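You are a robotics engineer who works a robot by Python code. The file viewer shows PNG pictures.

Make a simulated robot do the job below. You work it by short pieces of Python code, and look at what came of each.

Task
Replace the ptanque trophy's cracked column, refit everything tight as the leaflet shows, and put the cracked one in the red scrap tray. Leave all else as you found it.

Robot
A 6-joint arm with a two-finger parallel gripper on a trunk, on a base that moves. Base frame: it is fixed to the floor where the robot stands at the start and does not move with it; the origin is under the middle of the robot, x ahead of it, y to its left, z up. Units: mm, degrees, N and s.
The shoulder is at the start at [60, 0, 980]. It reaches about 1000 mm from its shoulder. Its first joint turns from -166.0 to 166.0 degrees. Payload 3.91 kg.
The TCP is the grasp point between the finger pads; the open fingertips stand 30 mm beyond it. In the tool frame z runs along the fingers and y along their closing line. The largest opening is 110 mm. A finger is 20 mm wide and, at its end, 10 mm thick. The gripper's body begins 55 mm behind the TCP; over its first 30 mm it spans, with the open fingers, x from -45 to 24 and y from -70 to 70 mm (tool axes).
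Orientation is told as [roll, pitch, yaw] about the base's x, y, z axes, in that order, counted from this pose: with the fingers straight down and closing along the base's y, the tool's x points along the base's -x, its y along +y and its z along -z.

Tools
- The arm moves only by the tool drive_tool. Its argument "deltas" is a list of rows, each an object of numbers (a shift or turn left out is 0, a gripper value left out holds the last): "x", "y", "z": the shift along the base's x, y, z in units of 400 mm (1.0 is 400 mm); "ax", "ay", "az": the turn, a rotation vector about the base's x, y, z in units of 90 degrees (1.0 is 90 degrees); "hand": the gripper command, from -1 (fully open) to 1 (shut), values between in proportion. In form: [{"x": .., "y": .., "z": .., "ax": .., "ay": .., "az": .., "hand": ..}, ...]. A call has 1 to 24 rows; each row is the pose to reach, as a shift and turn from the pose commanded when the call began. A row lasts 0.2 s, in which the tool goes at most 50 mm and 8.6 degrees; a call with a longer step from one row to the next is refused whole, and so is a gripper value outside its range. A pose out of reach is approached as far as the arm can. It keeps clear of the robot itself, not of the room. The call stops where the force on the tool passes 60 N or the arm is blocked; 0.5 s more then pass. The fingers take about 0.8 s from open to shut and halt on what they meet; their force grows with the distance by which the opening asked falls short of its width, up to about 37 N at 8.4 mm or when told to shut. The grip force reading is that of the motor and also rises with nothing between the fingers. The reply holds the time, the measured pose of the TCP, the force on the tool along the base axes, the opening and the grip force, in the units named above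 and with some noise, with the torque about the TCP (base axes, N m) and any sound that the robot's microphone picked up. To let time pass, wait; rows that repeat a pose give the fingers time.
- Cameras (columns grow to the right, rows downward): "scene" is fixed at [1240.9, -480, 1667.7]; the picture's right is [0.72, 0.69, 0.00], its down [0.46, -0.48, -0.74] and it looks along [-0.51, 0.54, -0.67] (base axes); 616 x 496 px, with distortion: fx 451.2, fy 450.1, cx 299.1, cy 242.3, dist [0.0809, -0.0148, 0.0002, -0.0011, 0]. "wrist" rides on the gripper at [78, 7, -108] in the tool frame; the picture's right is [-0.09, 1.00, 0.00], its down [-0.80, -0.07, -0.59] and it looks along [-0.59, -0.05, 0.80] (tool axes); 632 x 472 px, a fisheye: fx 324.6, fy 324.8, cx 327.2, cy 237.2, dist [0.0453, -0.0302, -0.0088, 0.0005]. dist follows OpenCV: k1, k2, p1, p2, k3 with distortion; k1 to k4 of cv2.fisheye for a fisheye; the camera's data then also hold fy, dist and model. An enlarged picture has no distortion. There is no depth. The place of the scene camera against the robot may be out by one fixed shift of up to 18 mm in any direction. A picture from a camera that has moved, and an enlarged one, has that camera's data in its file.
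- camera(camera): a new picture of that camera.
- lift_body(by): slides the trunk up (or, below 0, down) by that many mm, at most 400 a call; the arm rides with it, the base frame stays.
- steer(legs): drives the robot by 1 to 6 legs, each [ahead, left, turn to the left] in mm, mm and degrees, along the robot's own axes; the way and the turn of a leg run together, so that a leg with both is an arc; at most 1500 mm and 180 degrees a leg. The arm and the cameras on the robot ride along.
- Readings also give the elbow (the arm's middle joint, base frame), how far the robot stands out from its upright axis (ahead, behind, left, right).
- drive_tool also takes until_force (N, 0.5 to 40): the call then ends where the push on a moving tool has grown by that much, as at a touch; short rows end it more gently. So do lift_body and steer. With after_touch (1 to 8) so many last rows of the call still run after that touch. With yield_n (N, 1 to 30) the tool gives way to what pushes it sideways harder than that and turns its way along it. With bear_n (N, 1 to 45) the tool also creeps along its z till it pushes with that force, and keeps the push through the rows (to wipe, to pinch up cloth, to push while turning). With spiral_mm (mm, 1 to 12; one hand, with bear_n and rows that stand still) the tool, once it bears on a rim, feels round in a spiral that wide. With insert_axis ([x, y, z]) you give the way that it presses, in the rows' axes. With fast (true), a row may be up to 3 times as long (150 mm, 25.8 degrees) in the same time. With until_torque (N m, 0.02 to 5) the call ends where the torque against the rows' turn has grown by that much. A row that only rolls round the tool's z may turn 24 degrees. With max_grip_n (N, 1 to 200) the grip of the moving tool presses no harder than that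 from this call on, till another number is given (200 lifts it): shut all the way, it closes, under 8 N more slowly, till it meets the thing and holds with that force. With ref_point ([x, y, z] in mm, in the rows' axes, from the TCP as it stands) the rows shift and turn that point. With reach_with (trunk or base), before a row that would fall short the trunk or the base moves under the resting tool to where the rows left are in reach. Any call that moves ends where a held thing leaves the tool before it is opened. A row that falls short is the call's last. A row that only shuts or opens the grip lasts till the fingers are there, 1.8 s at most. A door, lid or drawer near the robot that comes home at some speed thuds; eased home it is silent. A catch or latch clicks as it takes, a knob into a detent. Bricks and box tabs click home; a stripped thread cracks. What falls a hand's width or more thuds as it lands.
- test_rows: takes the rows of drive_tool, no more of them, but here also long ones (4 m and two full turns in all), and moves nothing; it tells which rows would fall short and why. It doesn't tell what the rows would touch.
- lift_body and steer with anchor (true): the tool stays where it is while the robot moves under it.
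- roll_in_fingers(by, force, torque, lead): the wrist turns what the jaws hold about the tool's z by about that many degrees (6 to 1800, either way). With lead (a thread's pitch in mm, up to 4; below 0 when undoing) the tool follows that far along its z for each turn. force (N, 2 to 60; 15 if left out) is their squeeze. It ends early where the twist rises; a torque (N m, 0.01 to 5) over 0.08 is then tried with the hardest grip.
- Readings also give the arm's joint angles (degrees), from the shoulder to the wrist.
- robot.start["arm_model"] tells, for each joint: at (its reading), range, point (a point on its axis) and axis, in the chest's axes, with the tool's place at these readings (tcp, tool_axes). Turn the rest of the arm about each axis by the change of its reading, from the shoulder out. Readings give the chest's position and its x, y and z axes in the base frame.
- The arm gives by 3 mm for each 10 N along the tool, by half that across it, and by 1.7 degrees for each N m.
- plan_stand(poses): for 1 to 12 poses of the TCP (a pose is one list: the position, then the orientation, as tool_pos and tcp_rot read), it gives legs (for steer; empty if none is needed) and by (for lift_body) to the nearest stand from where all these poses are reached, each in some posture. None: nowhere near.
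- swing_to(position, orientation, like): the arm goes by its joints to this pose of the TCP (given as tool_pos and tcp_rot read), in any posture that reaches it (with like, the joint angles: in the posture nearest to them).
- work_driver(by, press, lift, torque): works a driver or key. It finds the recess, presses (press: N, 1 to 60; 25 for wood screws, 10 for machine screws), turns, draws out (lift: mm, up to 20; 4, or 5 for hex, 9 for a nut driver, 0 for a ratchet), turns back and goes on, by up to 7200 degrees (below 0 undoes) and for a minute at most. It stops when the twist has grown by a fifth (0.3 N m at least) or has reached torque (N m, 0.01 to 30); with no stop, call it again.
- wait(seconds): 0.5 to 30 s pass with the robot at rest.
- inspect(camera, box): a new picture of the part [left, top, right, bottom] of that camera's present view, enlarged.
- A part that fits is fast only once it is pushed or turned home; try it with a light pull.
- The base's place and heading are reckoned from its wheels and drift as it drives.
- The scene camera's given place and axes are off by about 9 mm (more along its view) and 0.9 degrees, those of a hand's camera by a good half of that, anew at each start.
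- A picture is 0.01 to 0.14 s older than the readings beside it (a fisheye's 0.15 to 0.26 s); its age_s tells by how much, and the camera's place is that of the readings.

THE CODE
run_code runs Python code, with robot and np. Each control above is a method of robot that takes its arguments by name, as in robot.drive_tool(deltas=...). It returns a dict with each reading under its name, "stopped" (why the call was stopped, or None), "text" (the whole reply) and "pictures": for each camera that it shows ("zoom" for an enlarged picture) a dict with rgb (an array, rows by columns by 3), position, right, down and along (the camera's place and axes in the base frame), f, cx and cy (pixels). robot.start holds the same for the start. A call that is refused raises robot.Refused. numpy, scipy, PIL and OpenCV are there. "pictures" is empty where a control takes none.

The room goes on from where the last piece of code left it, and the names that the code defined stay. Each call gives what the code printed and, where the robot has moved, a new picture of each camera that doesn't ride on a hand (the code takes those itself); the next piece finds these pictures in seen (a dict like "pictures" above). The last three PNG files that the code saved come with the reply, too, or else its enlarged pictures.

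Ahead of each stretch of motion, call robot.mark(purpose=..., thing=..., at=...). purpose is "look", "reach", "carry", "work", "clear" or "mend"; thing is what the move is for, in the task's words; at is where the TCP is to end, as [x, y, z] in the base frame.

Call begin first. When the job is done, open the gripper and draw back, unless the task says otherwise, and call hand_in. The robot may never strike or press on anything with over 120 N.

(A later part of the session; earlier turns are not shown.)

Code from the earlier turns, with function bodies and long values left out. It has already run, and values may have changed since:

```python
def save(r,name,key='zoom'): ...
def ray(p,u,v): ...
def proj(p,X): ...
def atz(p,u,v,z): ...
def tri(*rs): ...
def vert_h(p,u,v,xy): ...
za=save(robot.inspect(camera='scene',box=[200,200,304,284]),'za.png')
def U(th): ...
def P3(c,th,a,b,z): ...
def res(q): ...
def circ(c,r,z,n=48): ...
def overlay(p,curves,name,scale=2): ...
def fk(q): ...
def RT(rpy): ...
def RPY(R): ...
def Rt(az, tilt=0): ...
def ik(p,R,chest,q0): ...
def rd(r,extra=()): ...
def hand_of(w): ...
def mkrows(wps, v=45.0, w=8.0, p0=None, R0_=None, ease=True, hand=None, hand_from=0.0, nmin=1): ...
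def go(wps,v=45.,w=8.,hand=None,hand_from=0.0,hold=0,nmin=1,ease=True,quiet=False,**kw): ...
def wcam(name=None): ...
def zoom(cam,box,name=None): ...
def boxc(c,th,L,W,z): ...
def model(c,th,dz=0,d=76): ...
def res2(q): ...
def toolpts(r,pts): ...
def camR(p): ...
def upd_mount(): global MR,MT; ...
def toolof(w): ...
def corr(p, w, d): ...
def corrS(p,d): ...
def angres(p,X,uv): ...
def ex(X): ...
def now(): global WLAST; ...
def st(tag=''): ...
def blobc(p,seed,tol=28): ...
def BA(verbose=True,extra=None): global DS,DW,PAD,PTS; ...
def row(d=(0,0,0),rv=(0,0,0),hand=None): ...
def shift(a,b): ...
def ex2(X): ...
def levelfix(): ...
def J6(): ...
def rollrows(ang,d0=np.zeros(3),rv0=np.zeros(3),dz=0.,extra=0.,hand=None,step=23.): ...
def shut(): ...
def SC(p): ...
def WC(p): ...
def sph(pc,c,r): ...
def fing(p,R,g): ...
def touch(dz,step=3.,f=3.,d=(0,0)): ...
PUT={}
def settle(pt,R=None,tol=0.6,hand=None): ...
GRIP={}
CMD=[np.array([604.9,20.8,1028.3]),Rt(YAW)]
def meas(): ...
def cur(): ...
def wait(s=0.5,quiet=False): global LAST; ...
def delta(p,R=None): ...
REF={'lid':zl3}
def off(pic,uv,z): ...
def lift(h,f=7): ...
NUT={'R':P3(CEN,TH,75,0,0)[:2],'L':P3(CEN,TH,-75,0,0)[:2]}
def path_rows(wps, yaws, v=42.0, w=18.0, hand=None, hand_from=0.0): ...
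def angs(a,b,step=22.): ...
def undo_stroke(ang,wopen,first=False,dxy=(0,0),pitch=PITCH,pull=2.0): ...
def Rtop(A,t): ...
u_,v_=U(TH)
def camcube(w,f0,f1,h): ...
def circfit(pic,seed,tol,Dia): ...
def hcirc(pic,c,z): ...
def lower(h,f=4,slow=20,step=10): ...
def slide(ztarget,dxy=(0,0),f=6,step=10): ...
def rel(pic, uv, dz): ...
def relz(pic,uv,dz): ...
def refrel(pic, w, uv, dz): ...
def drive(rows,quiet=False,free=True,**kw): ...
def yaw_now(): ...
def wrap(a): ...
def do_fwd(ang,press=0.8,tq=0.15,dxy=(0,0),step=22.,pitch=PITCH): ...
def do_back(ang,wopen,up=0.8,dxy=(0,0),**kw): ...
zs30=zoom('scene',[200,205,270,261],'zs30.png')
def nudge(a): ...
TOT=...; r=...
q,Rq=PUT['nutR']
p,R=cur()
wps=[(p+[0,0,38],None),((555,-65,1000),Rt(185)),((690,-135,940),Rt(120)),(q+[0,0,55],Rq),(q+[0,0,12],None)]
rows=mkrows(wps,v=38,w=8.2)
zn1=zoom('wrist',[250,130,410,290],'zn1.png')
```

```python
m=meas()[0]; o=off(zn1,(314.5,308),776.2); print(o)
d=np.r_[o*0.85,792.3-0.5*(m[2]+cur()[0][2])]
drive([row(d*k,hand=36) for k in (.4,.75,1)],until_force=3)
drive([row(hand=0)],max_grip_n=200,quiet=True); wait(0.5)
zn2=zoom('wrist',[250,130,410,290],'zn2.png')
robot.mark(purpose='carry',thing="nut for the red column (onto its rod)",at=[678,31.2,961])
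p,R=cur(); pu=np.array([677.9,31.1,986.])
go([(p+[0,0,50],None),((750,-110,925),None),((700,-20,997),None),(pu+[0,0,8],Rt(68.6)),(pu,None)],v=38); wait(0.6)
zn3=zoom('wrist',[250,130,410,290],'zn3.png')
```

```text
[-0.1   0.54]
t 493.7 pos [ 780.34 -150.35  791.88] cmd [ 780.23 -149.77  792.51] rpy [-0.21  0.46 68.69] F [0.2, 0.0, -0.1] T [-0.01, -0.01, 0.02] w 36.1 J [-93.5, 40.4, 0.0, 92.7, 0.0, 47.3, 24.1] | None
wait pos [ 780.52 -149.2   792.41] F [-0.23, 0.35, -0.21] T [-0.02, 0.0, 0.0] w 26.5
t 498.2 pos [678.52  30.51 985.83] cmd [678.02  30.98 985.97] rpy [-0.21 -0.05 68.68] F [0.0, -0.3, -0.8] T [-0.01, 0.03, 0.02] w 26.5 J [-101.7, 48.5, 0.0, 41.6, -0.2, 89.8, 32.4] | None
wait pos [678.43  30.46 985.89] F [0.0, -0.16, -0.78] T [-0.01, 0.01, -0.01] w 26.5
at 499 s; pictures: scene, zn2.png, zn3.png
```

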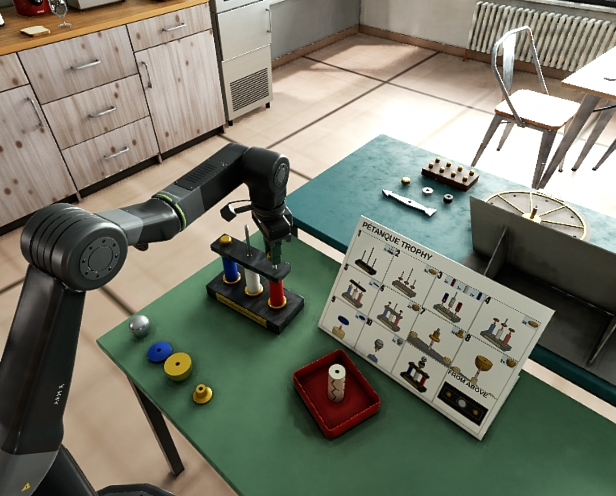

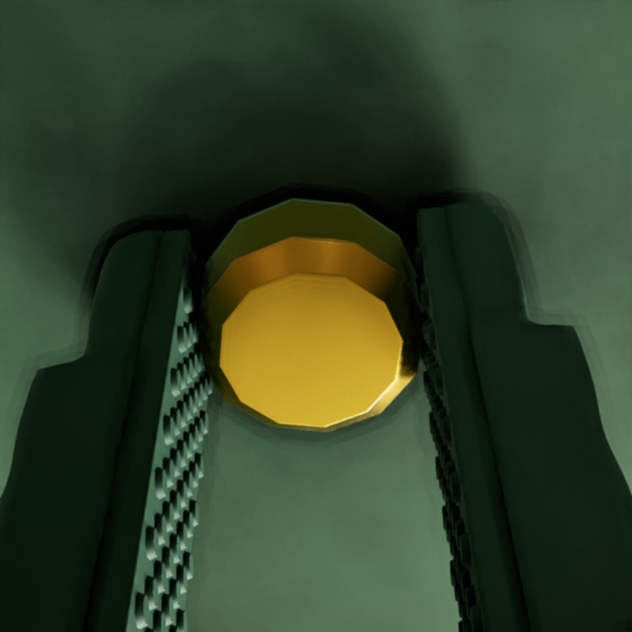

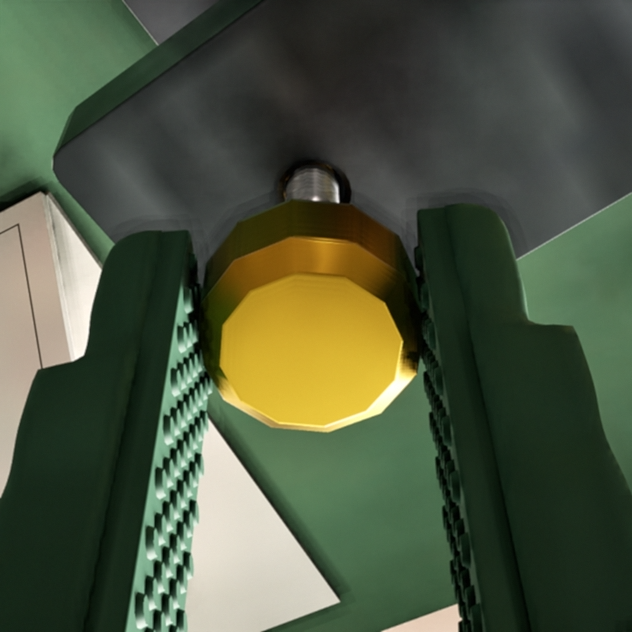

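```python
m=meas()[0]
a=relz(zn3,(313.5,190),924.3-m[2]); b=relz(zn3,(311.5,351),-16.4); print(a,b,a-b)
dxy=np.clip((a-b)*0.6,-1.0,1.0); p0,R0c=cur()
r=drive([row((dxy[0],dxy[1],-z)) for z in (3,7,11,14,16.5,19,21.5,24,26,28,30)],until_force=5)
CMD[0][:2]=p0[:2]+dxy; CMD[1]=R0c
wait(0.5); print(cur()[0])
```

```text
[0.32 1.24] [0.18 0.35] [0.14 0.89]
t 501.4 pos [678.03  31.38 960.93] cmd [678.03  31.38 960.93] rpy [-0.26 -0.02 68.66] F [-0.2, -1.2, -0.4] T [-0.01, -0.03, 0.0] w 26.5 J [-101.7, 49.4, 0.0, 43.9, -0.2, 86.7, 32.3] | stopped in row 11: the force on the tool changed by as much as was asked; the commanded pose now lies on the row's line, as far along as the tool got
wait pos [678.04  31.38 960.89] F [0.02, -1.25, -0.67] T [-0.03, -0.03, 0.0] w 26.5
[678.11  31.51 960.93]
at 502 s; pictures: scene
```

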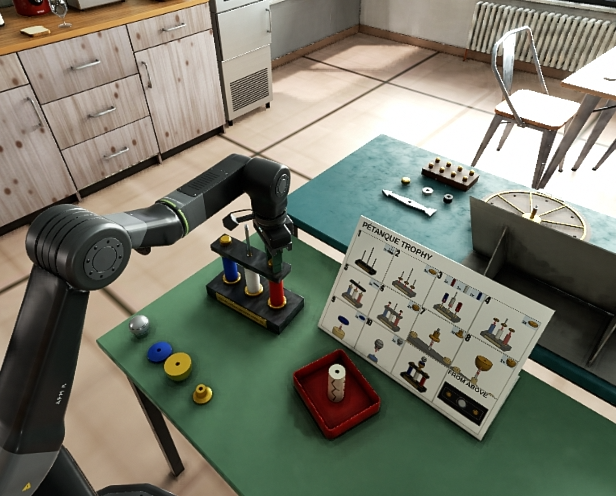

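```python
robot.mark(purpose='work',thing="nut on the red column (screw on and tighten)",at=[678,31.2,957])
TOT=0
t,r=do_fwd(120,press=0.9,dxy=(0,-0.25)); TOT+=t; up=0.9
for i in range(7):
    if r['stopped'] or np.hypot(*r['wrist_force'][:2])>7.5: break
    do_back(120,37,up=up); up=0.9 if i<1 else 0.4
    t,r=do_fwd(120,press=up); TOT+=t
print(TOT); wait(0.5); zn5=zoom('wrist',[250,130,410,290],'zn5.png'); zs32=zoom('scene',[240,225,320,290],'zs32.png')
```

```text
fwd 120 pos [677.65  31.67 959.95] cmd [678.11  31.26 959.62] F [0.3, 3.2, 1.6] T [-0.01, -0.01, 0.03] w 26.5 J6 152.7 None
fwd 120 pos [677.56  31.87 959.74] cmd [678.11  31.26 959.2 ] F [0.8, 3.4, 1.9] T [-0.04, 0.05, 0.04] w 27.2 J6 152.6 None
fwd 120 pos [677.94  32.02 959.79] cmd [678.11  31.26 959.28] F [0.5, 4.0, -0.4] T [-0.04, 0.02, 0.03] w 28.0 J6 152.7 None
fwd 120 pos [677.34  32.49 958.81] cmd [678.11  31.26 958.87] F [2.1, 2.1, 2.4] T [0.02, 0.0, -0.01] w 26.9 J6 152.6 None
fwd 120 pos [677.41  31.4  958.15] cmd [678.11  31.26 958.45] F [0.3, 4.2, 2.9] T [-0.03, 0.02, 0.04] w 27.5 J6 152.7 None
fwd 120 pos [678.32  31.14 957.74] cmd [678.11  31.26 958.03] F [1.5, 4.2, 1.2] T [-0.01, 0.02, 0.04] w 27.7 J6 152.3 None
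fwd 120 pos [677.51  30.62 957.33] cmd [678.11  31.26 957.62] F [2.4, -1.4, 0.1] T [0.03, 0.02, 0.02] w 26.5 J6 152.6 None
fwd 120 pos [677.52  30.97 957.64] cmd [678.11  31.26 957.2 ] F [2.3, 1.1, 2.4] T [0.07, 0.01, 0.05] w 27.1 J6 152.7 None
960
wait pos [677.52  31.01 957.65] F [1.94, 1.03, 1.57] T [0.03, 0.07, -0.03] w 27.1
at 540 s; pictures: scene, zn5.png, zs32.png
```

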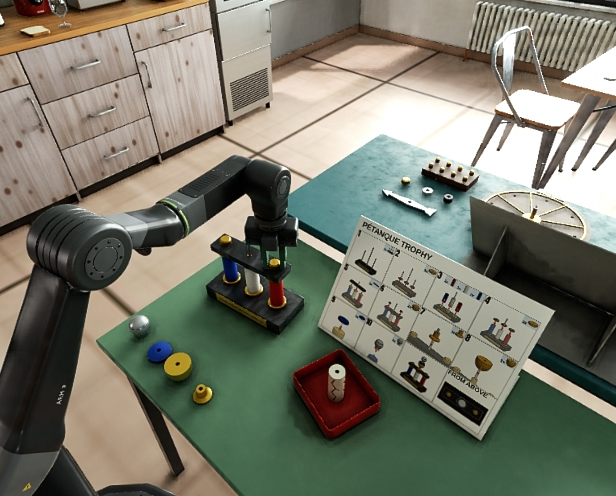

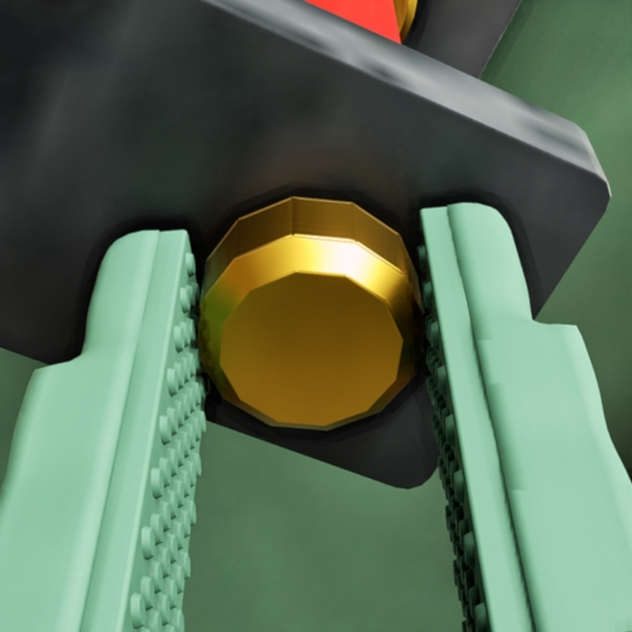

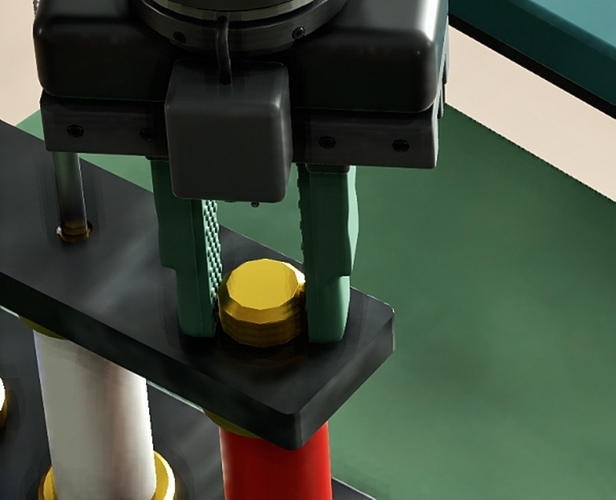

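```python
for i in range(3):
    do_back(120,37,up=0.4); t,r=do_fwd(120,press=0.4,tq=0.2,step=8 if i==0 else 5.5); TOT+=t
    if r['stopped']: break
print(TOT)
if r['stopped']: CMD[0],CMD[1]=meas()
r=nudge(3)
zn6=zoom('wrist',[250,130,410,290],'zn6.png')
```

```text
fwd 120 pos [677.23  31.83 957.61] cmd [678.11  31.26 956.78] F [1.8, 0.5, 2.2] T [0.06, 0.02, 0.11] w 27.7 J6 152.6 None
fwd 19 pos [678.62  30.88 958.22] cmd [678.11  31.26 956.72] F [1.2, -2.2, 0.4] T [0.14, 0.11, -0.15] w 26.3 J6 51.1 stopped in row 4: the torque grew by the amount asked; the commanded pose is now the measured one
1098.7126893961379
yaw 47.9 T [0.07, 0.06, 0.17] F [0.5, -0.6, 0.8] w 26.2 []
at 552 s; pictures: scene, zn6.png
```

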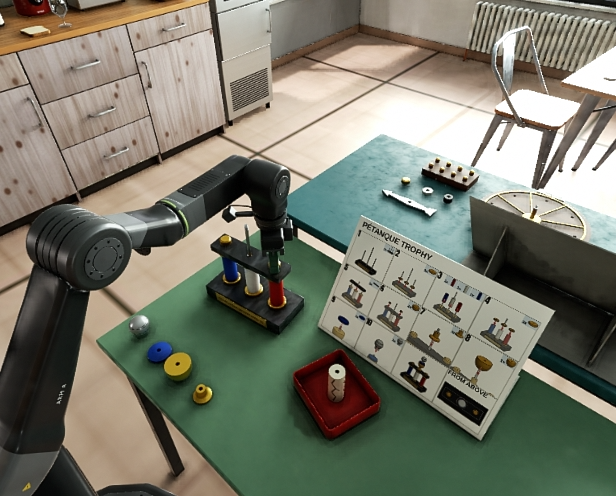

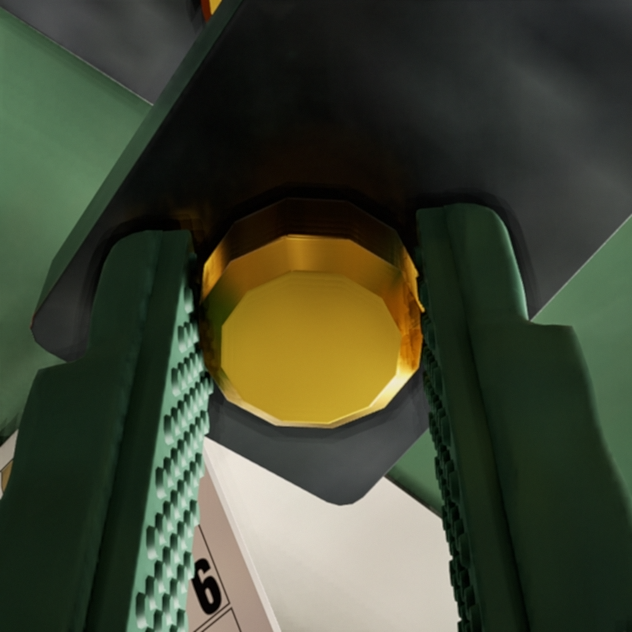

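```python
for i in range(4):
    r=nudge(4.5); TOT+=4.5
    if r['ft_torque'][2]>0.22: break
print(TOT)
```

```text
yaw 43.6 T [0.04, 0.02, 0.25] F [-0.1, -1.9, 0.0] w 26.2 []
1103.2126893961379
at 553 s; pictures: scene
```

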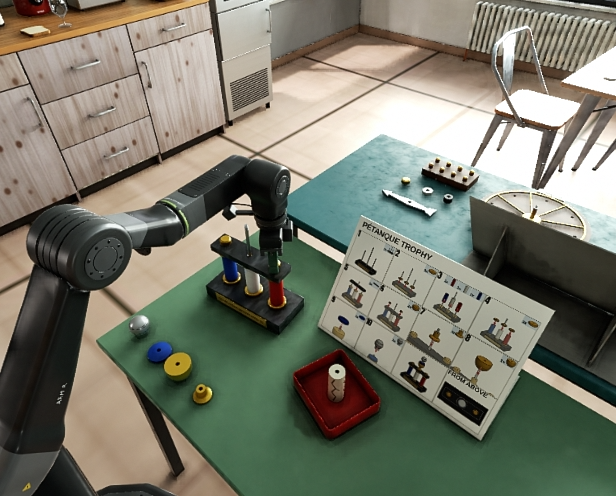

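```python
robot.mark(purpose='clear',thing="nut on the red column",at=[678,31,1000])
drive([row(hand=44)],quiet=True)
q,Rq=PUT['stem']
robot.mark(purpose='reach',thing="trophy's stem",at=q.round(1).tolist())
p,R=cur()
wps=[(p+[0,0,38],None),((692,-50,1000),Rt(80)),((712,-175,935),Rt(140)),(q+[0,0,62],Rq),(q+[0,0,12],None)]
rows=mkrows(wps,v=38,w=8.2); print(len(rows))
drive(rows)
wait(0.5,True); zt4=zoom('wrist',[230,120,430,320],'zt4.png')
zs31=zoom('scene',[200,200,304,284],'zs31.png')
```

```text
22
t 558.0 pos [ 718.82 -240.08  819.22] cmd [ 720.07 -240.24  818.98] rpy [   0.25   -0.2  -170.99] F [0.1, 0.7, 0.7] T [-0.02, 0.03, -0.02] w 44.5 J [-103.2, 29.0, 0.0, 107.6, 0.3, 43.6, -86.8] | None
at 559 s; pictures: scene, zt4.png, zs31.png
```

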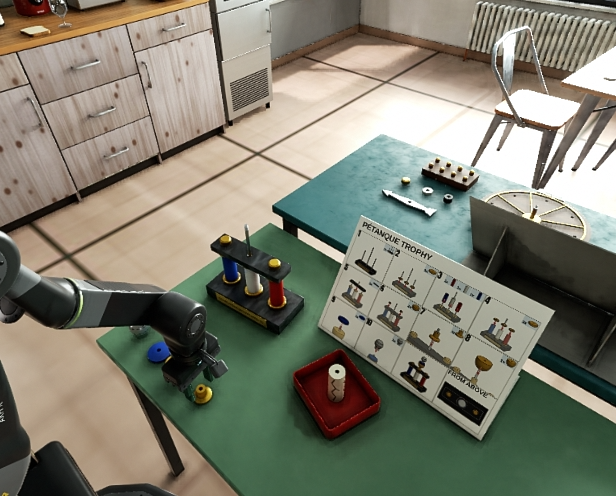

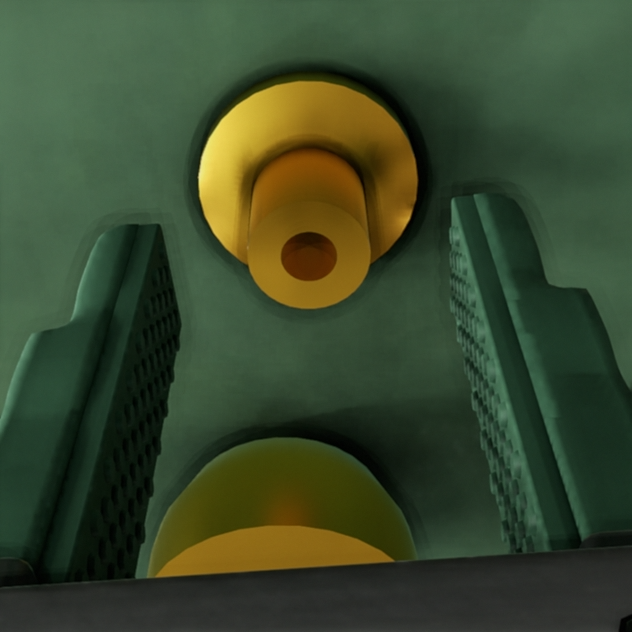

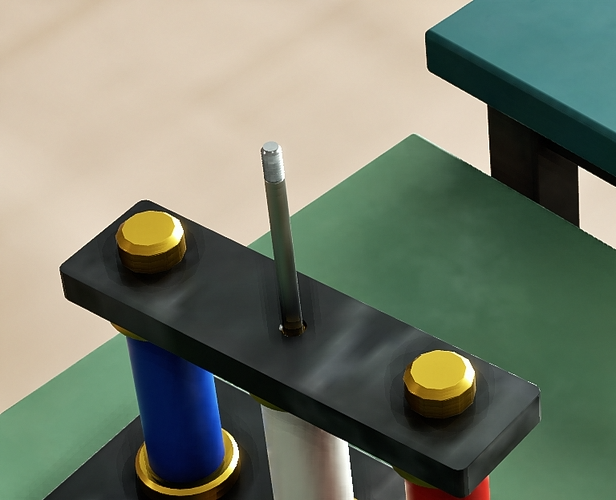

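```python
def fetch(pic,uv,ztop,refuv,refdz,refpic,zgrip,wpre,f):
    m=meas()[0]; R=now()[1]
    dxy=relz(pic,uv,ztop-m[2])-(R@refrel(refpic,refpic,refuv,refdz))[:2]; print('dxy',dxy)
    d=np.r_[dxy*0.85,zgrip-0.5*(m[2]+cur()[0][2])]
    drive([row(d*k,hand=wpre) for k in (.4,.75,1)],until_force=3)
    drive([row(hand=0)],max_grip_n=f,quiet=True); wait(0.5)
fetch(zt4,(308.5,256),789.8,(311,311),-17.3,REF['stem'],807.2,32,25)
zt5=zoom('wrist',[230,120,430,320],'zt5.png')
robot.mark(purpose='carry',thing="trophy's stem (onto the centre rod)",at=[603.9,20.1,972])
p,R=cur(); g,Rg=GRIP['stem']; pu=np.array([g[0],g[1],1075.])
go([(p+[0,0,55],None),((668,-150,1010),None),((618,-42,1085),Rg),(pu+[0,0,9],None),(pu,None)],v=38); wait(0.6)
zt6=zoom('wrist',[230,120,430,320],'zt6.png'); zs33=zoom('scene',[200,200,304,284],'zs33.png')
```

```text
dxy [2.38 0.48]
t 559.4 pos [ 721.18 -239.72  807.38] cmd [ 721.91 -239.81  806.98] rpy [   0.37   -0.18 -171.03] F [0.1, 0.7, -0.4] T [0.0, -0.03, 0.03] w 32.2 J [-102.8, 30.7, 0.0, 107.9, 0.2, 41.6, -87.1] | None
wait pos [ 721.85 -239.11  807.05] F [0.3, -0.1, 1.57] T [0.03, 0.08, 0.01] w 19.6
t 564.6 pos [ 604.     20.22 1074.89] cmd [ 603.86   20.11 1074.98] rpy [   0.18   -0.3  -171.07] F [0.3, 0.2, 0.1] T [0.01, 0.01, -0.02] w 19.6 J [-108.1, 48.5, 0.0, 27.5, 0.3, 104.0, -81.5] | None
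wait pos [ 603.83   20.57 1074.61] F [-0.05, 0.03, -0.43] T [-0.02, 0.0, 0.0] w 19.6
at 565 s; pictures: scene, zt5.png, zt6.png, zs33.png
```

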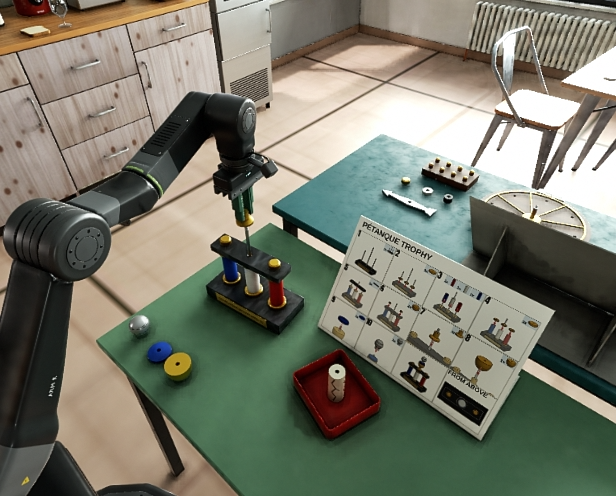

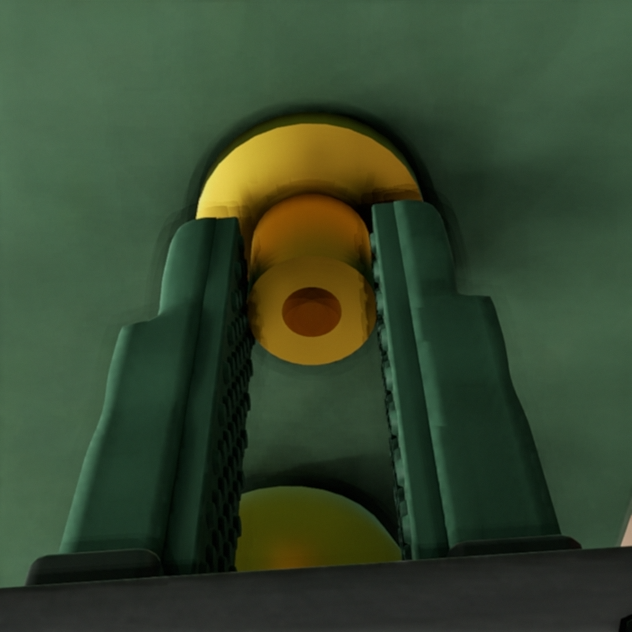

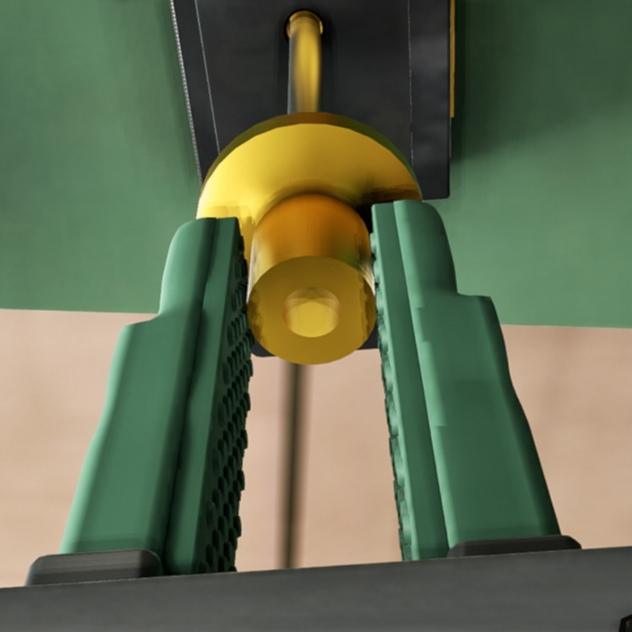

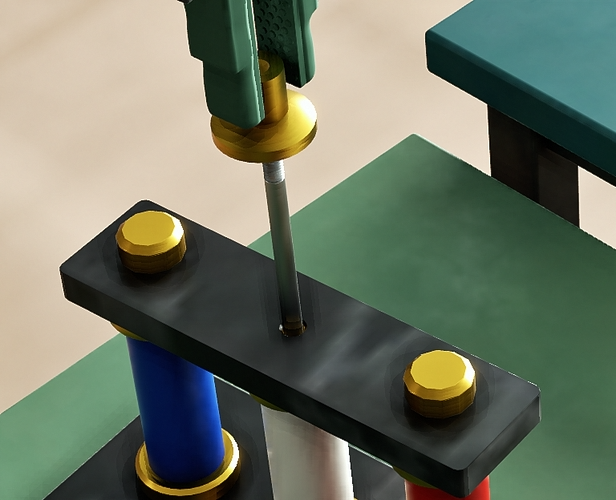

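```python
m=meas()[0]
a=relz(zt6,(304,25),924.3-m[2]); b=relz(zt6,(311,311),-17.3); print(a,b,a-b)
rod=atz(SC(zs33),272,148,1019.5); print(rod)
zs34=zoom('scene',[225,205,270,245],'zs34.png')
overlay(SC(zs34),[circ(rod,20,m[2]-47.4),circ(rod,20,m[2]-41.5),circ(rod,10,m[2]-17.3),circ(rod,4,1005)],'ov.png')
```

```text
[2.31 0.99] [-0.46 -0.03] [2.78 1.02]
[ 605.28   20.13 1019.5 ]
at 565 s; pictures: zs34.png, ov.png
```

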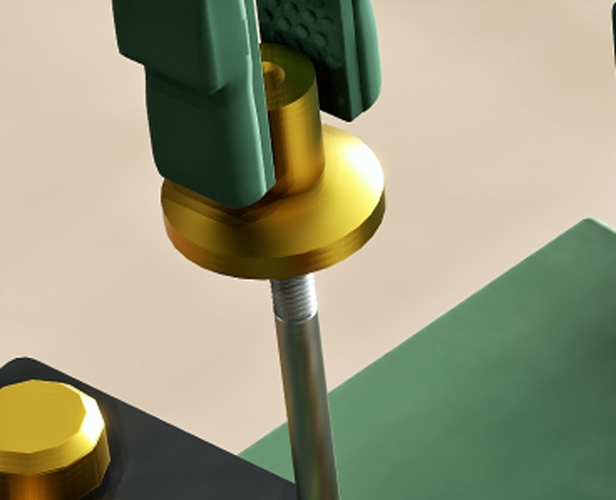

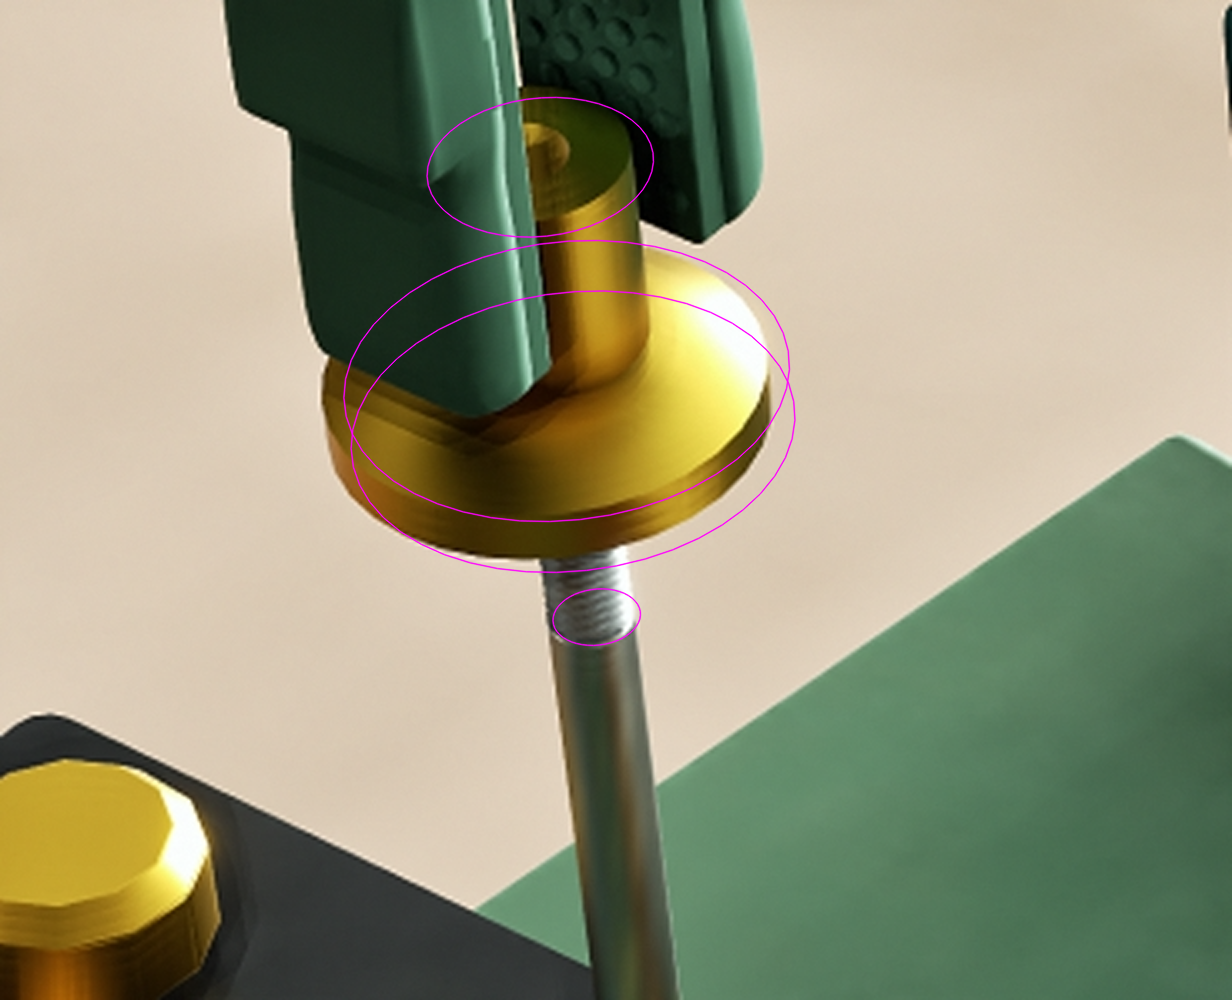

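```python
dxy=np.array([1.3,0.6]); p0,R0c=cur()
r=drive([row((dxy[0],dxy[1],-z)) for z in (1,3.5,6,8.5,11,14,18,23,30)],until_force=5)
CMD[0][:2]=p0[:2]+dxy; CMD[1]=R0c
if r['stopped'] is None:
    F=np.array(r['wrist_force'][:2]); r=slide(980,np.clip(F*0.25,-.8,.8),f=6)
    if r['stopped'] is None: touch(-13,step=2.2,f=3.5)
zt7=zoom('wrist',[230,120,430,320],'zt7.png')
```

```text
t 567.4 pos [ 603.89   21.19 1043.47] cmd [ 604.91   20.81 1044.68] rpy [   0.25   -0.29 -171.08] F [-0.2, -0.1, -0.3] T [0.0, -0.01, -0.02] w 19.6 J [-108.0, 48.2, 0.0, 32.8, 0.3, 98.9, -81.6] | None
t 570.5 pos [603.92  22.   979.26] cmd [604.88  20.95 979.85] rpy [   0.23   -0.24 -171.04] F [2.3, -0.4, -0.3] T [-0.01, 0.01, -0.03] w 19.6 J [-108.0, 49.1, 0.0, 41.5, 0.2, 89.4, -81.6] | None
t 572.2 pos [604.03  20.93 972.21] cmd [604.88  20.95 972.21] rpy [   0.23   -0.24 -171.03] F [0.2, -0.1, 0.8] T [-0.02, -0.06, -0.02] w 19.6 J [-108.0, 49.3, 0.0, 42.4, 0.2, 88.4, -81.6] | stopped in row 6: the force on the tool changed by as much as was asked; the commanded pose now lies on the row's line, as far along as the tool got
at 572 s; pictures: scene, zt7.png
```

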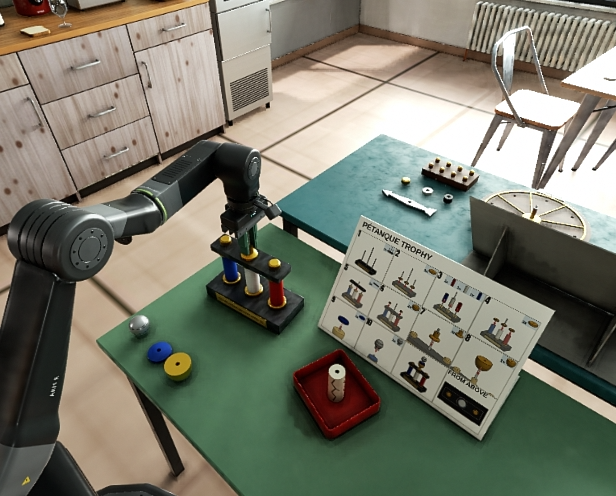

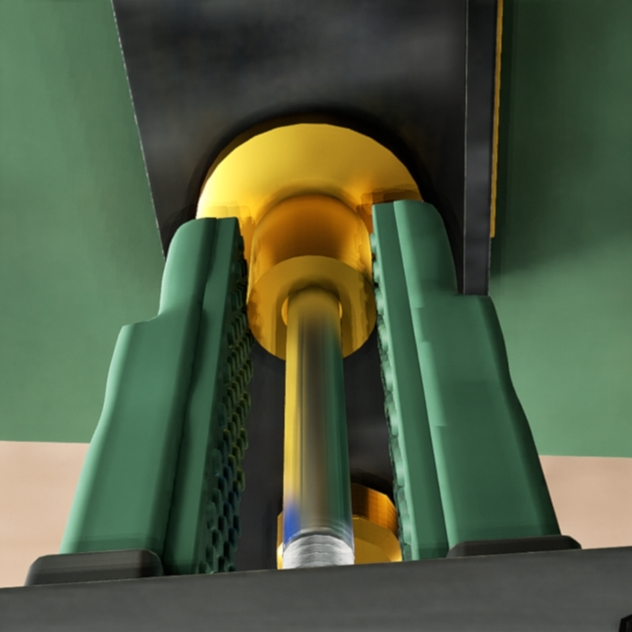

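```python
robot.mark(purpose='clear',thing="trophy's stem",at=[605,21,1065])
drive([row(hand=46)],quiet=True)
q,Rq=PUT['cup']
robot.mark(purpose='reach',thing="trophy's cup",at=q.round(1).tolist())
p,R=cur()
wps=[(p+[0,0,60],None),(p+[0,0,92],None),((610,-45,1068),None),((626,-160,990),None),(q+[0,0,62],Rq),(q+[0,0,12],None)]
go(wps,v=38,hand=78,hand_from=0.25)
wait(0.5,True); zc4=zoom('wrist',[230,120,430,320],'zc4.png')
```

```text
t 576.2 pos [ 640.95 -239.84  823.19] cmd [ 640.44 -240.02  822.14] rpy [   0.29   -0.18 -171.09] F [-0.5, 0.2, -0.5] T [0.03, 0.02, -0.01] w 77.5 J [-114.3, 29.7, 0.0, 105.4, 0.2, 45.0, -75.6] | None
at 577 s; pictures: scene, zc4.png
```

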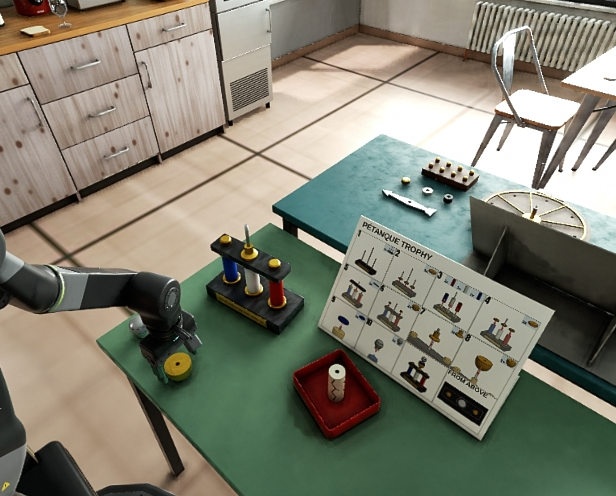

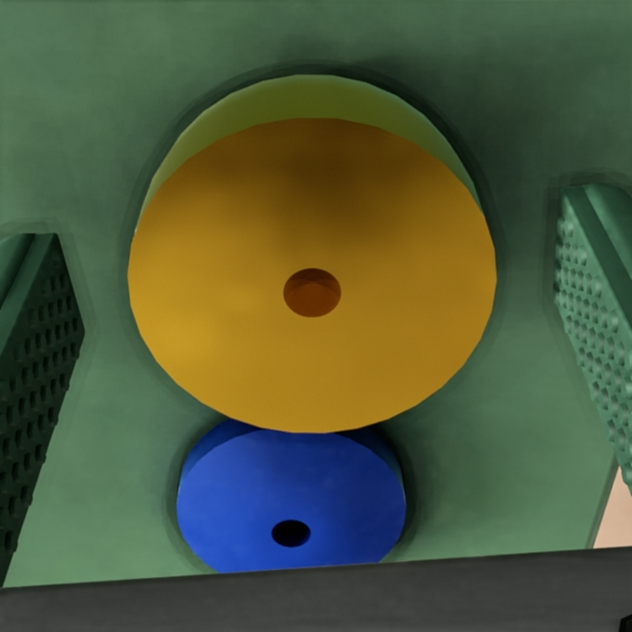

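```python
fetch(zc4,(312,292),800.7,(311,337),-9.2,REF['cup'],810.0,68,22)
zc5=zoom('wrist',[230,120,430,320],'zc5.png')
robot.mark(purpose='carry',thing="trophy's cup (onto the centre rod)",at=[604.5,20.6,1004])
p,R=cur(); pu=np.array([604.5,20.5,1078.])
go([(p+[0,0,50],None),((624,-150,1015),None),((608,-50,1088),GRIP['cup'][1]),(pu+[0,0,9],None),(pu,None)],v=38); wait(0.6)
zc6=zoom('wrist',[230,100,430,300],'zc6.png'); zs35=zoom('scene',[215,185,280,240],'zs35.png')
m=meas()[0]
overlay(SC(zs35),[circ(rod,30,m[2]-9.2),circ(rod,4.6,m[2]-9.2),circ(rod,4,1005)],'ov.png')
```

```text
dxy [-0.74 -0.34]
t 577.8 pos [ 640.17 -239.73  810.13] cmd [ 639.88 -240.19  809.51] rpy [  -0.18    0.12 -171.1 ] F [-0.1, -0.6, 0.0] T [0.01, -0.03, 0.01] w 67.6 J [-114.6, 31.1, 0.0, 106.2, -0.1, 42.4, -74.9] | None
wait pos [ 640.16 -239.7   808.92] F [-0.15, 0.0, 0.3] T [0.0, -0.03, -0.02] w 59.2
t 582.3 pos [ 604.77   19.7  1074.95] cmd [ 604.55   20.34 1077.39] rpy [   0.04    0.21 -171.02] F [0.3, -0.2, -0.8] T [0.01, -0.02, -0.05] w 59.2 J [-108.2, 48.2, 0.0, 27.9, -0.2, 103.8, -81.5] | None
wait pos [ 604.62   19.56 1074.95] F [-0.4, -0.31, -1.17] T [-0.01, -0.04, -0.03] w 59.2
at 583 s; pictures: scene, zc6.png, zs35.png, ov.png
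```

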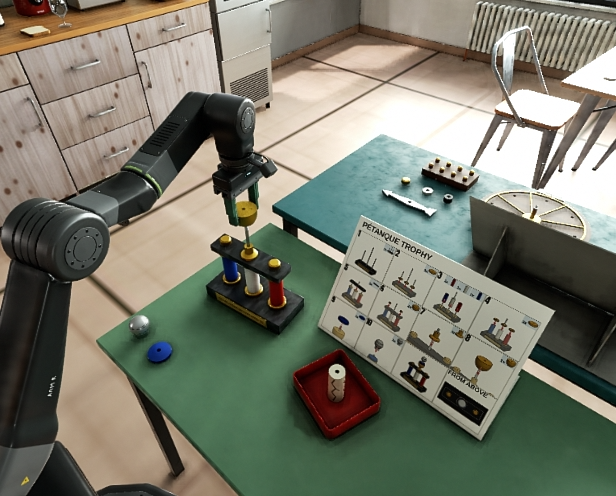

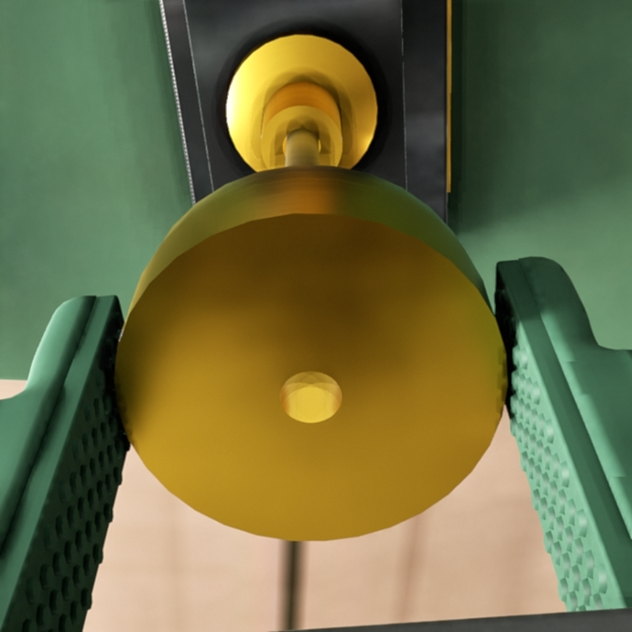

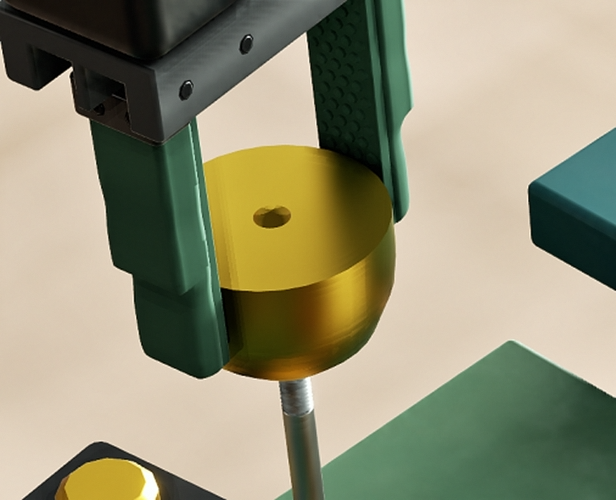

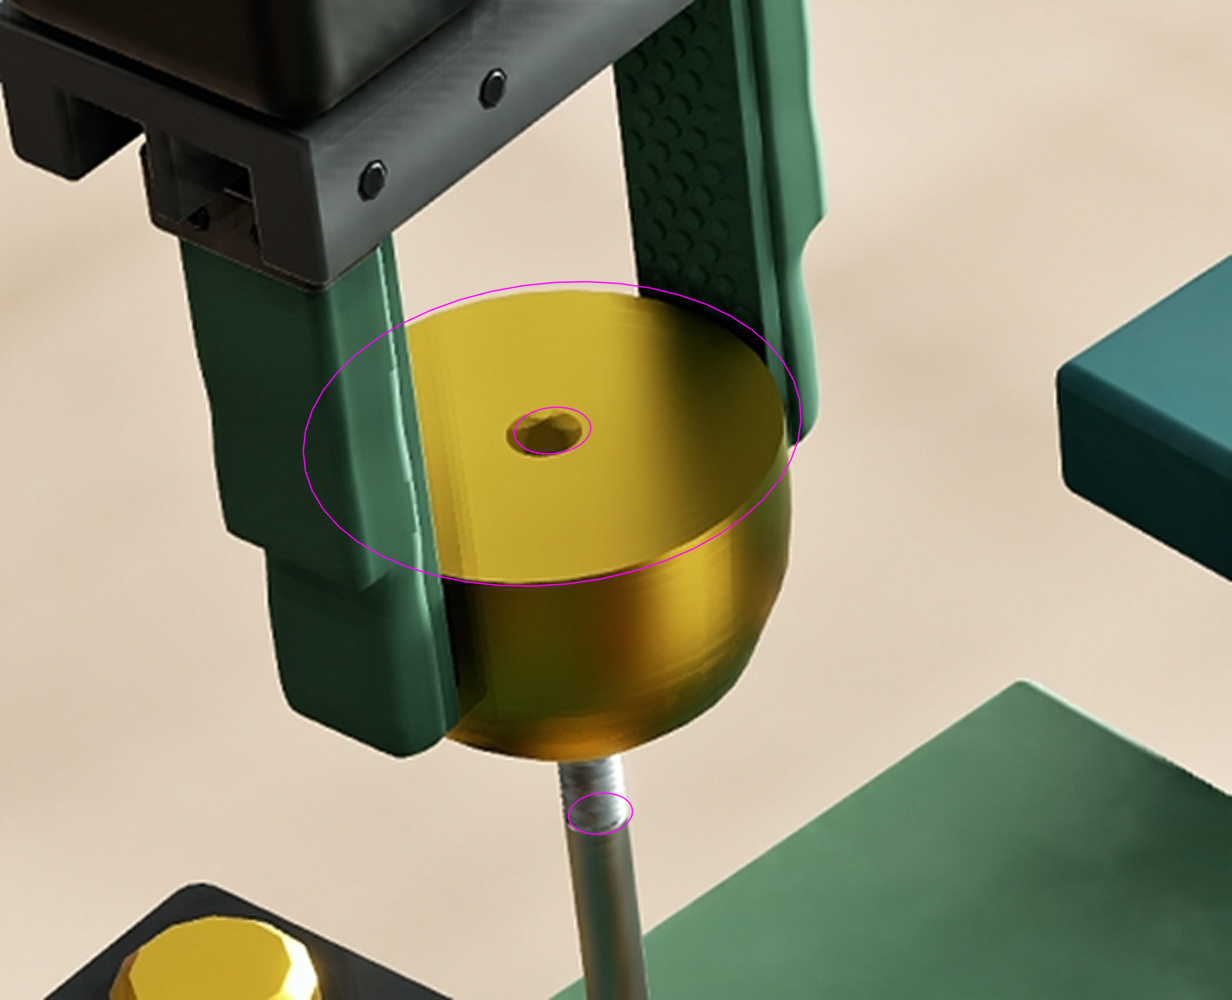

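```python
a=relz(zc6,(302,143),954.5-m[2]); b=relz(zc6,(311,397),-9.2); print(a,b,a-b)
lat=(a-b)@v_[:2]; print('lateral',lat)
dxy=np.clip(v_[:2]*lat*0.8,-1,1); p0,R0c=cur()
r=drive([row((dxy[0],dxy[1],-z)) for z in (1,3.5,6,8.5,11,14,18,23,30)],until_force=5)
CMD[0][:2]=p0[:2]+dxy; CMD[1]=R0c
if r['stopped'] is None:
    F=np.array(r['wrist_force'][:2]); r=slide(1013,np.clip(F*0.25,-.8,.8),f=6)
    if r['stopped'] is None: touch(-15,step=2.2,f=3.5)
zc7=zoom('wrist',[230,120,430,320],'zc7.png')
```

```text
[0.76 1.97] [1.36 0.17] [-0.6  1.8]
lateral 1.8644538587264796
t 585.3 pos [ 602.37   20.43 1047.33] cmd [ 603.94   21.16 1047.38] rpy [   0.07    0.18 -171.06] F [0.5, -0.8, -1.0] T [-0.04, -0.04, -0.03] w 59.2 J [-108.3, 48.2, 0.0, 32.3, -0.2, 99.3, -81.4] | None
t 587.1 pos [ 602.85   21.34 1012.71] cmd [ 604.14   21.18 1012.94] rpy [   0.13    0.19 -171.07] F [-0.5, 0.2, -1.2] T [-0.06, 0.0, -0.01] w 59.2 J [-108.2, 48.5, 0.0, 37.4, -0.2, 94.1, -81.4] | None
t 588.9 pos [ 602.67   21.18 1004.63] cmd [ 604.14   21.18 1004.63] rpy [   0.02    0.18 -171.05] F [0.8, -1.0, 0.2] T [0.03, 0.01, 0.05] w 59.2 J [-108.2, 48.6, 0.0, 38.5, -0.2, 92.8, -81.4] | stopped in row 6: the force on the tool changed by as much as was asked; the commanded pose now lies on the row's line, as far along as the tool got
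at 589 s; pictures: scene, zc7.png
```

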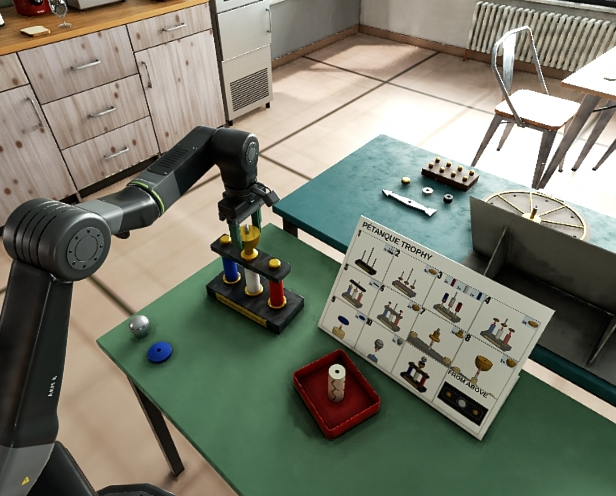

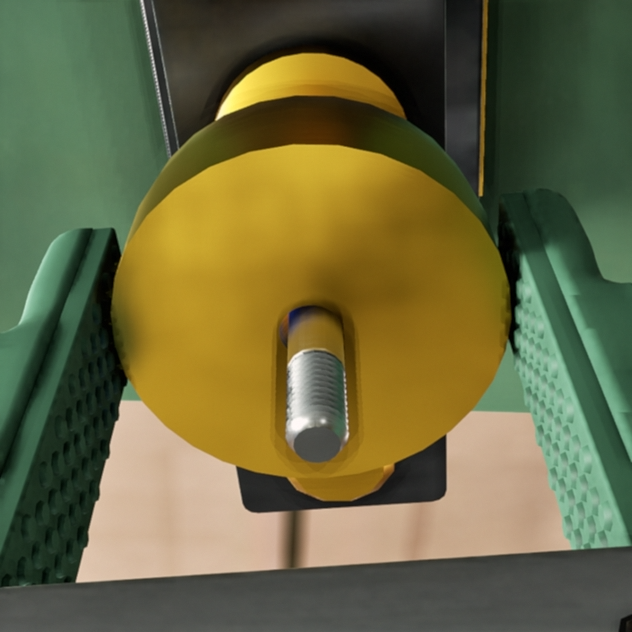

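```python
robot.mark(purpose='clear',thing="trophy's cup",at=[604,21,1065])
drive([row(hand=76)],quiet=True)
q,Rq=PUT['lid']
robot.mark(purpose='reach',thing="trophy's blue lid",at=q.round(1).tolist())
p,R=cur()
wps=[(p+[0,0,35],None),(p+[0,0,60],None),((598,-48,1068),None),((574,-160,990),None),(q+[0,0,55],Rq),(q+[0,0,12],None)]
go(wps,v=38)
wait(0.5,True); zl5=zoom('wrist',[240,110,420,290],'zl5.png')
```

```text
t 593.0 pos [ 557.6  -241.53  805.3 ] cmd [ 559.71 -240.47  805.28] rpy [  -0.21    0.09 -171.53] F [0.1, 0.6, 0.7] T [0.02, -0.04, 0.04] w 76.1 J [-125.0, 34.0, 0.0, 102.1, -0.3, 43.5, -64.0] | None
at 593 s; pictures: scene, zl5.png
```

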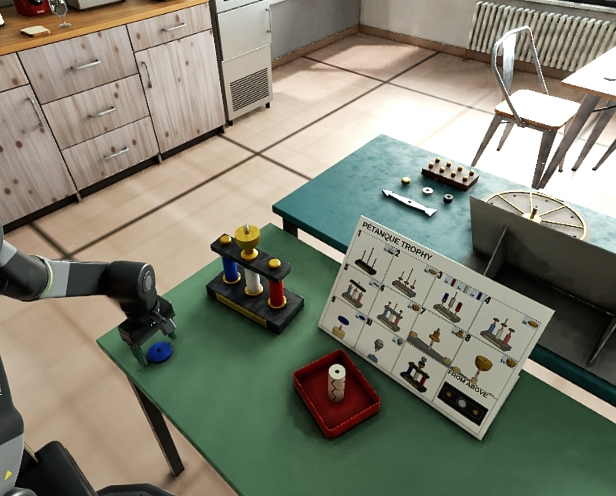

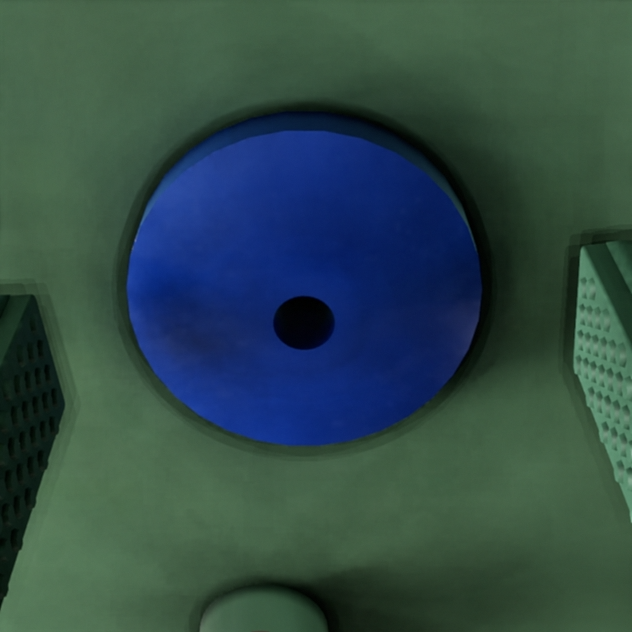

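```python
fetch(zl5,(304,322),773.0,(312,379),-20.2,REF['lid'],792.7,64,16)
zl6=zoom('wrist',[240,110,420,290],'zl6.png')
robot.mark(purpose='carry',thing="trophy's blue lid (onto the centre rod)",at=[604.8,20.8,1028])
p,R=cur(); pu=np.array([604.8,20.8,1060.])
go([(p+[0,0,45],None),((576,-155,1000),None),((598,-50,1070),GRIP['lid'][1]),(pu+[0,0,9],None),(pu,None)],v=38); wait(0.6)
zl7=zoom('wrist',[240,110,420,290],'zl7.png'); zs36=zoom('scene',[215,190,285,246],'zs36.png')
m=meas()[0]
overlay(SC(zs36),[circ(rod,27.3,m[2]-25.3),circ(rod,4.6,m[2]-20.0),circ(rod,4,1005)],'ov.png')
```

```text
dxy [1.64 1.31]
t 594.5 pos [ 560.79 -239.84  792.12] cmd [ 561.04 -239.45  792.22] rpy [  -0.14    0.16 -171.58] F [-0.2, -0.8, -0.2] T [-0.04, 0.01, -0.02] w 64.0 J [-124.5, 35.8, 0.0, 102.4, -0.3, 41.7, -64.4] | None
wait pos [ 560.56 -238.9   792.5 ] F [0.14, -0.43, 1.65] T [0.08, 0.02, 0.02] w 54.7
t 599.1 pos [ 604.95   20.74 1059.79] cmd [ 604.83   20.79 1059.96] rpy [  -0.27    0.1  -171.6 ] F [-0.3, 0.4, -0.4] T [0.0, 0.01, 0.01] w 54.7 J [-108.1, 48.0, 0.0, 30.7, -0.1, 100.9, -81.0] | None
wait pos [ 604.61   21.04 1060.04] F [0.24, -0.31, -0.14] T [0.05, 0.02, -0.02] w 54.7
at 600 s; pictures: scene, zl7.png, zs36.png, ov.png
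```

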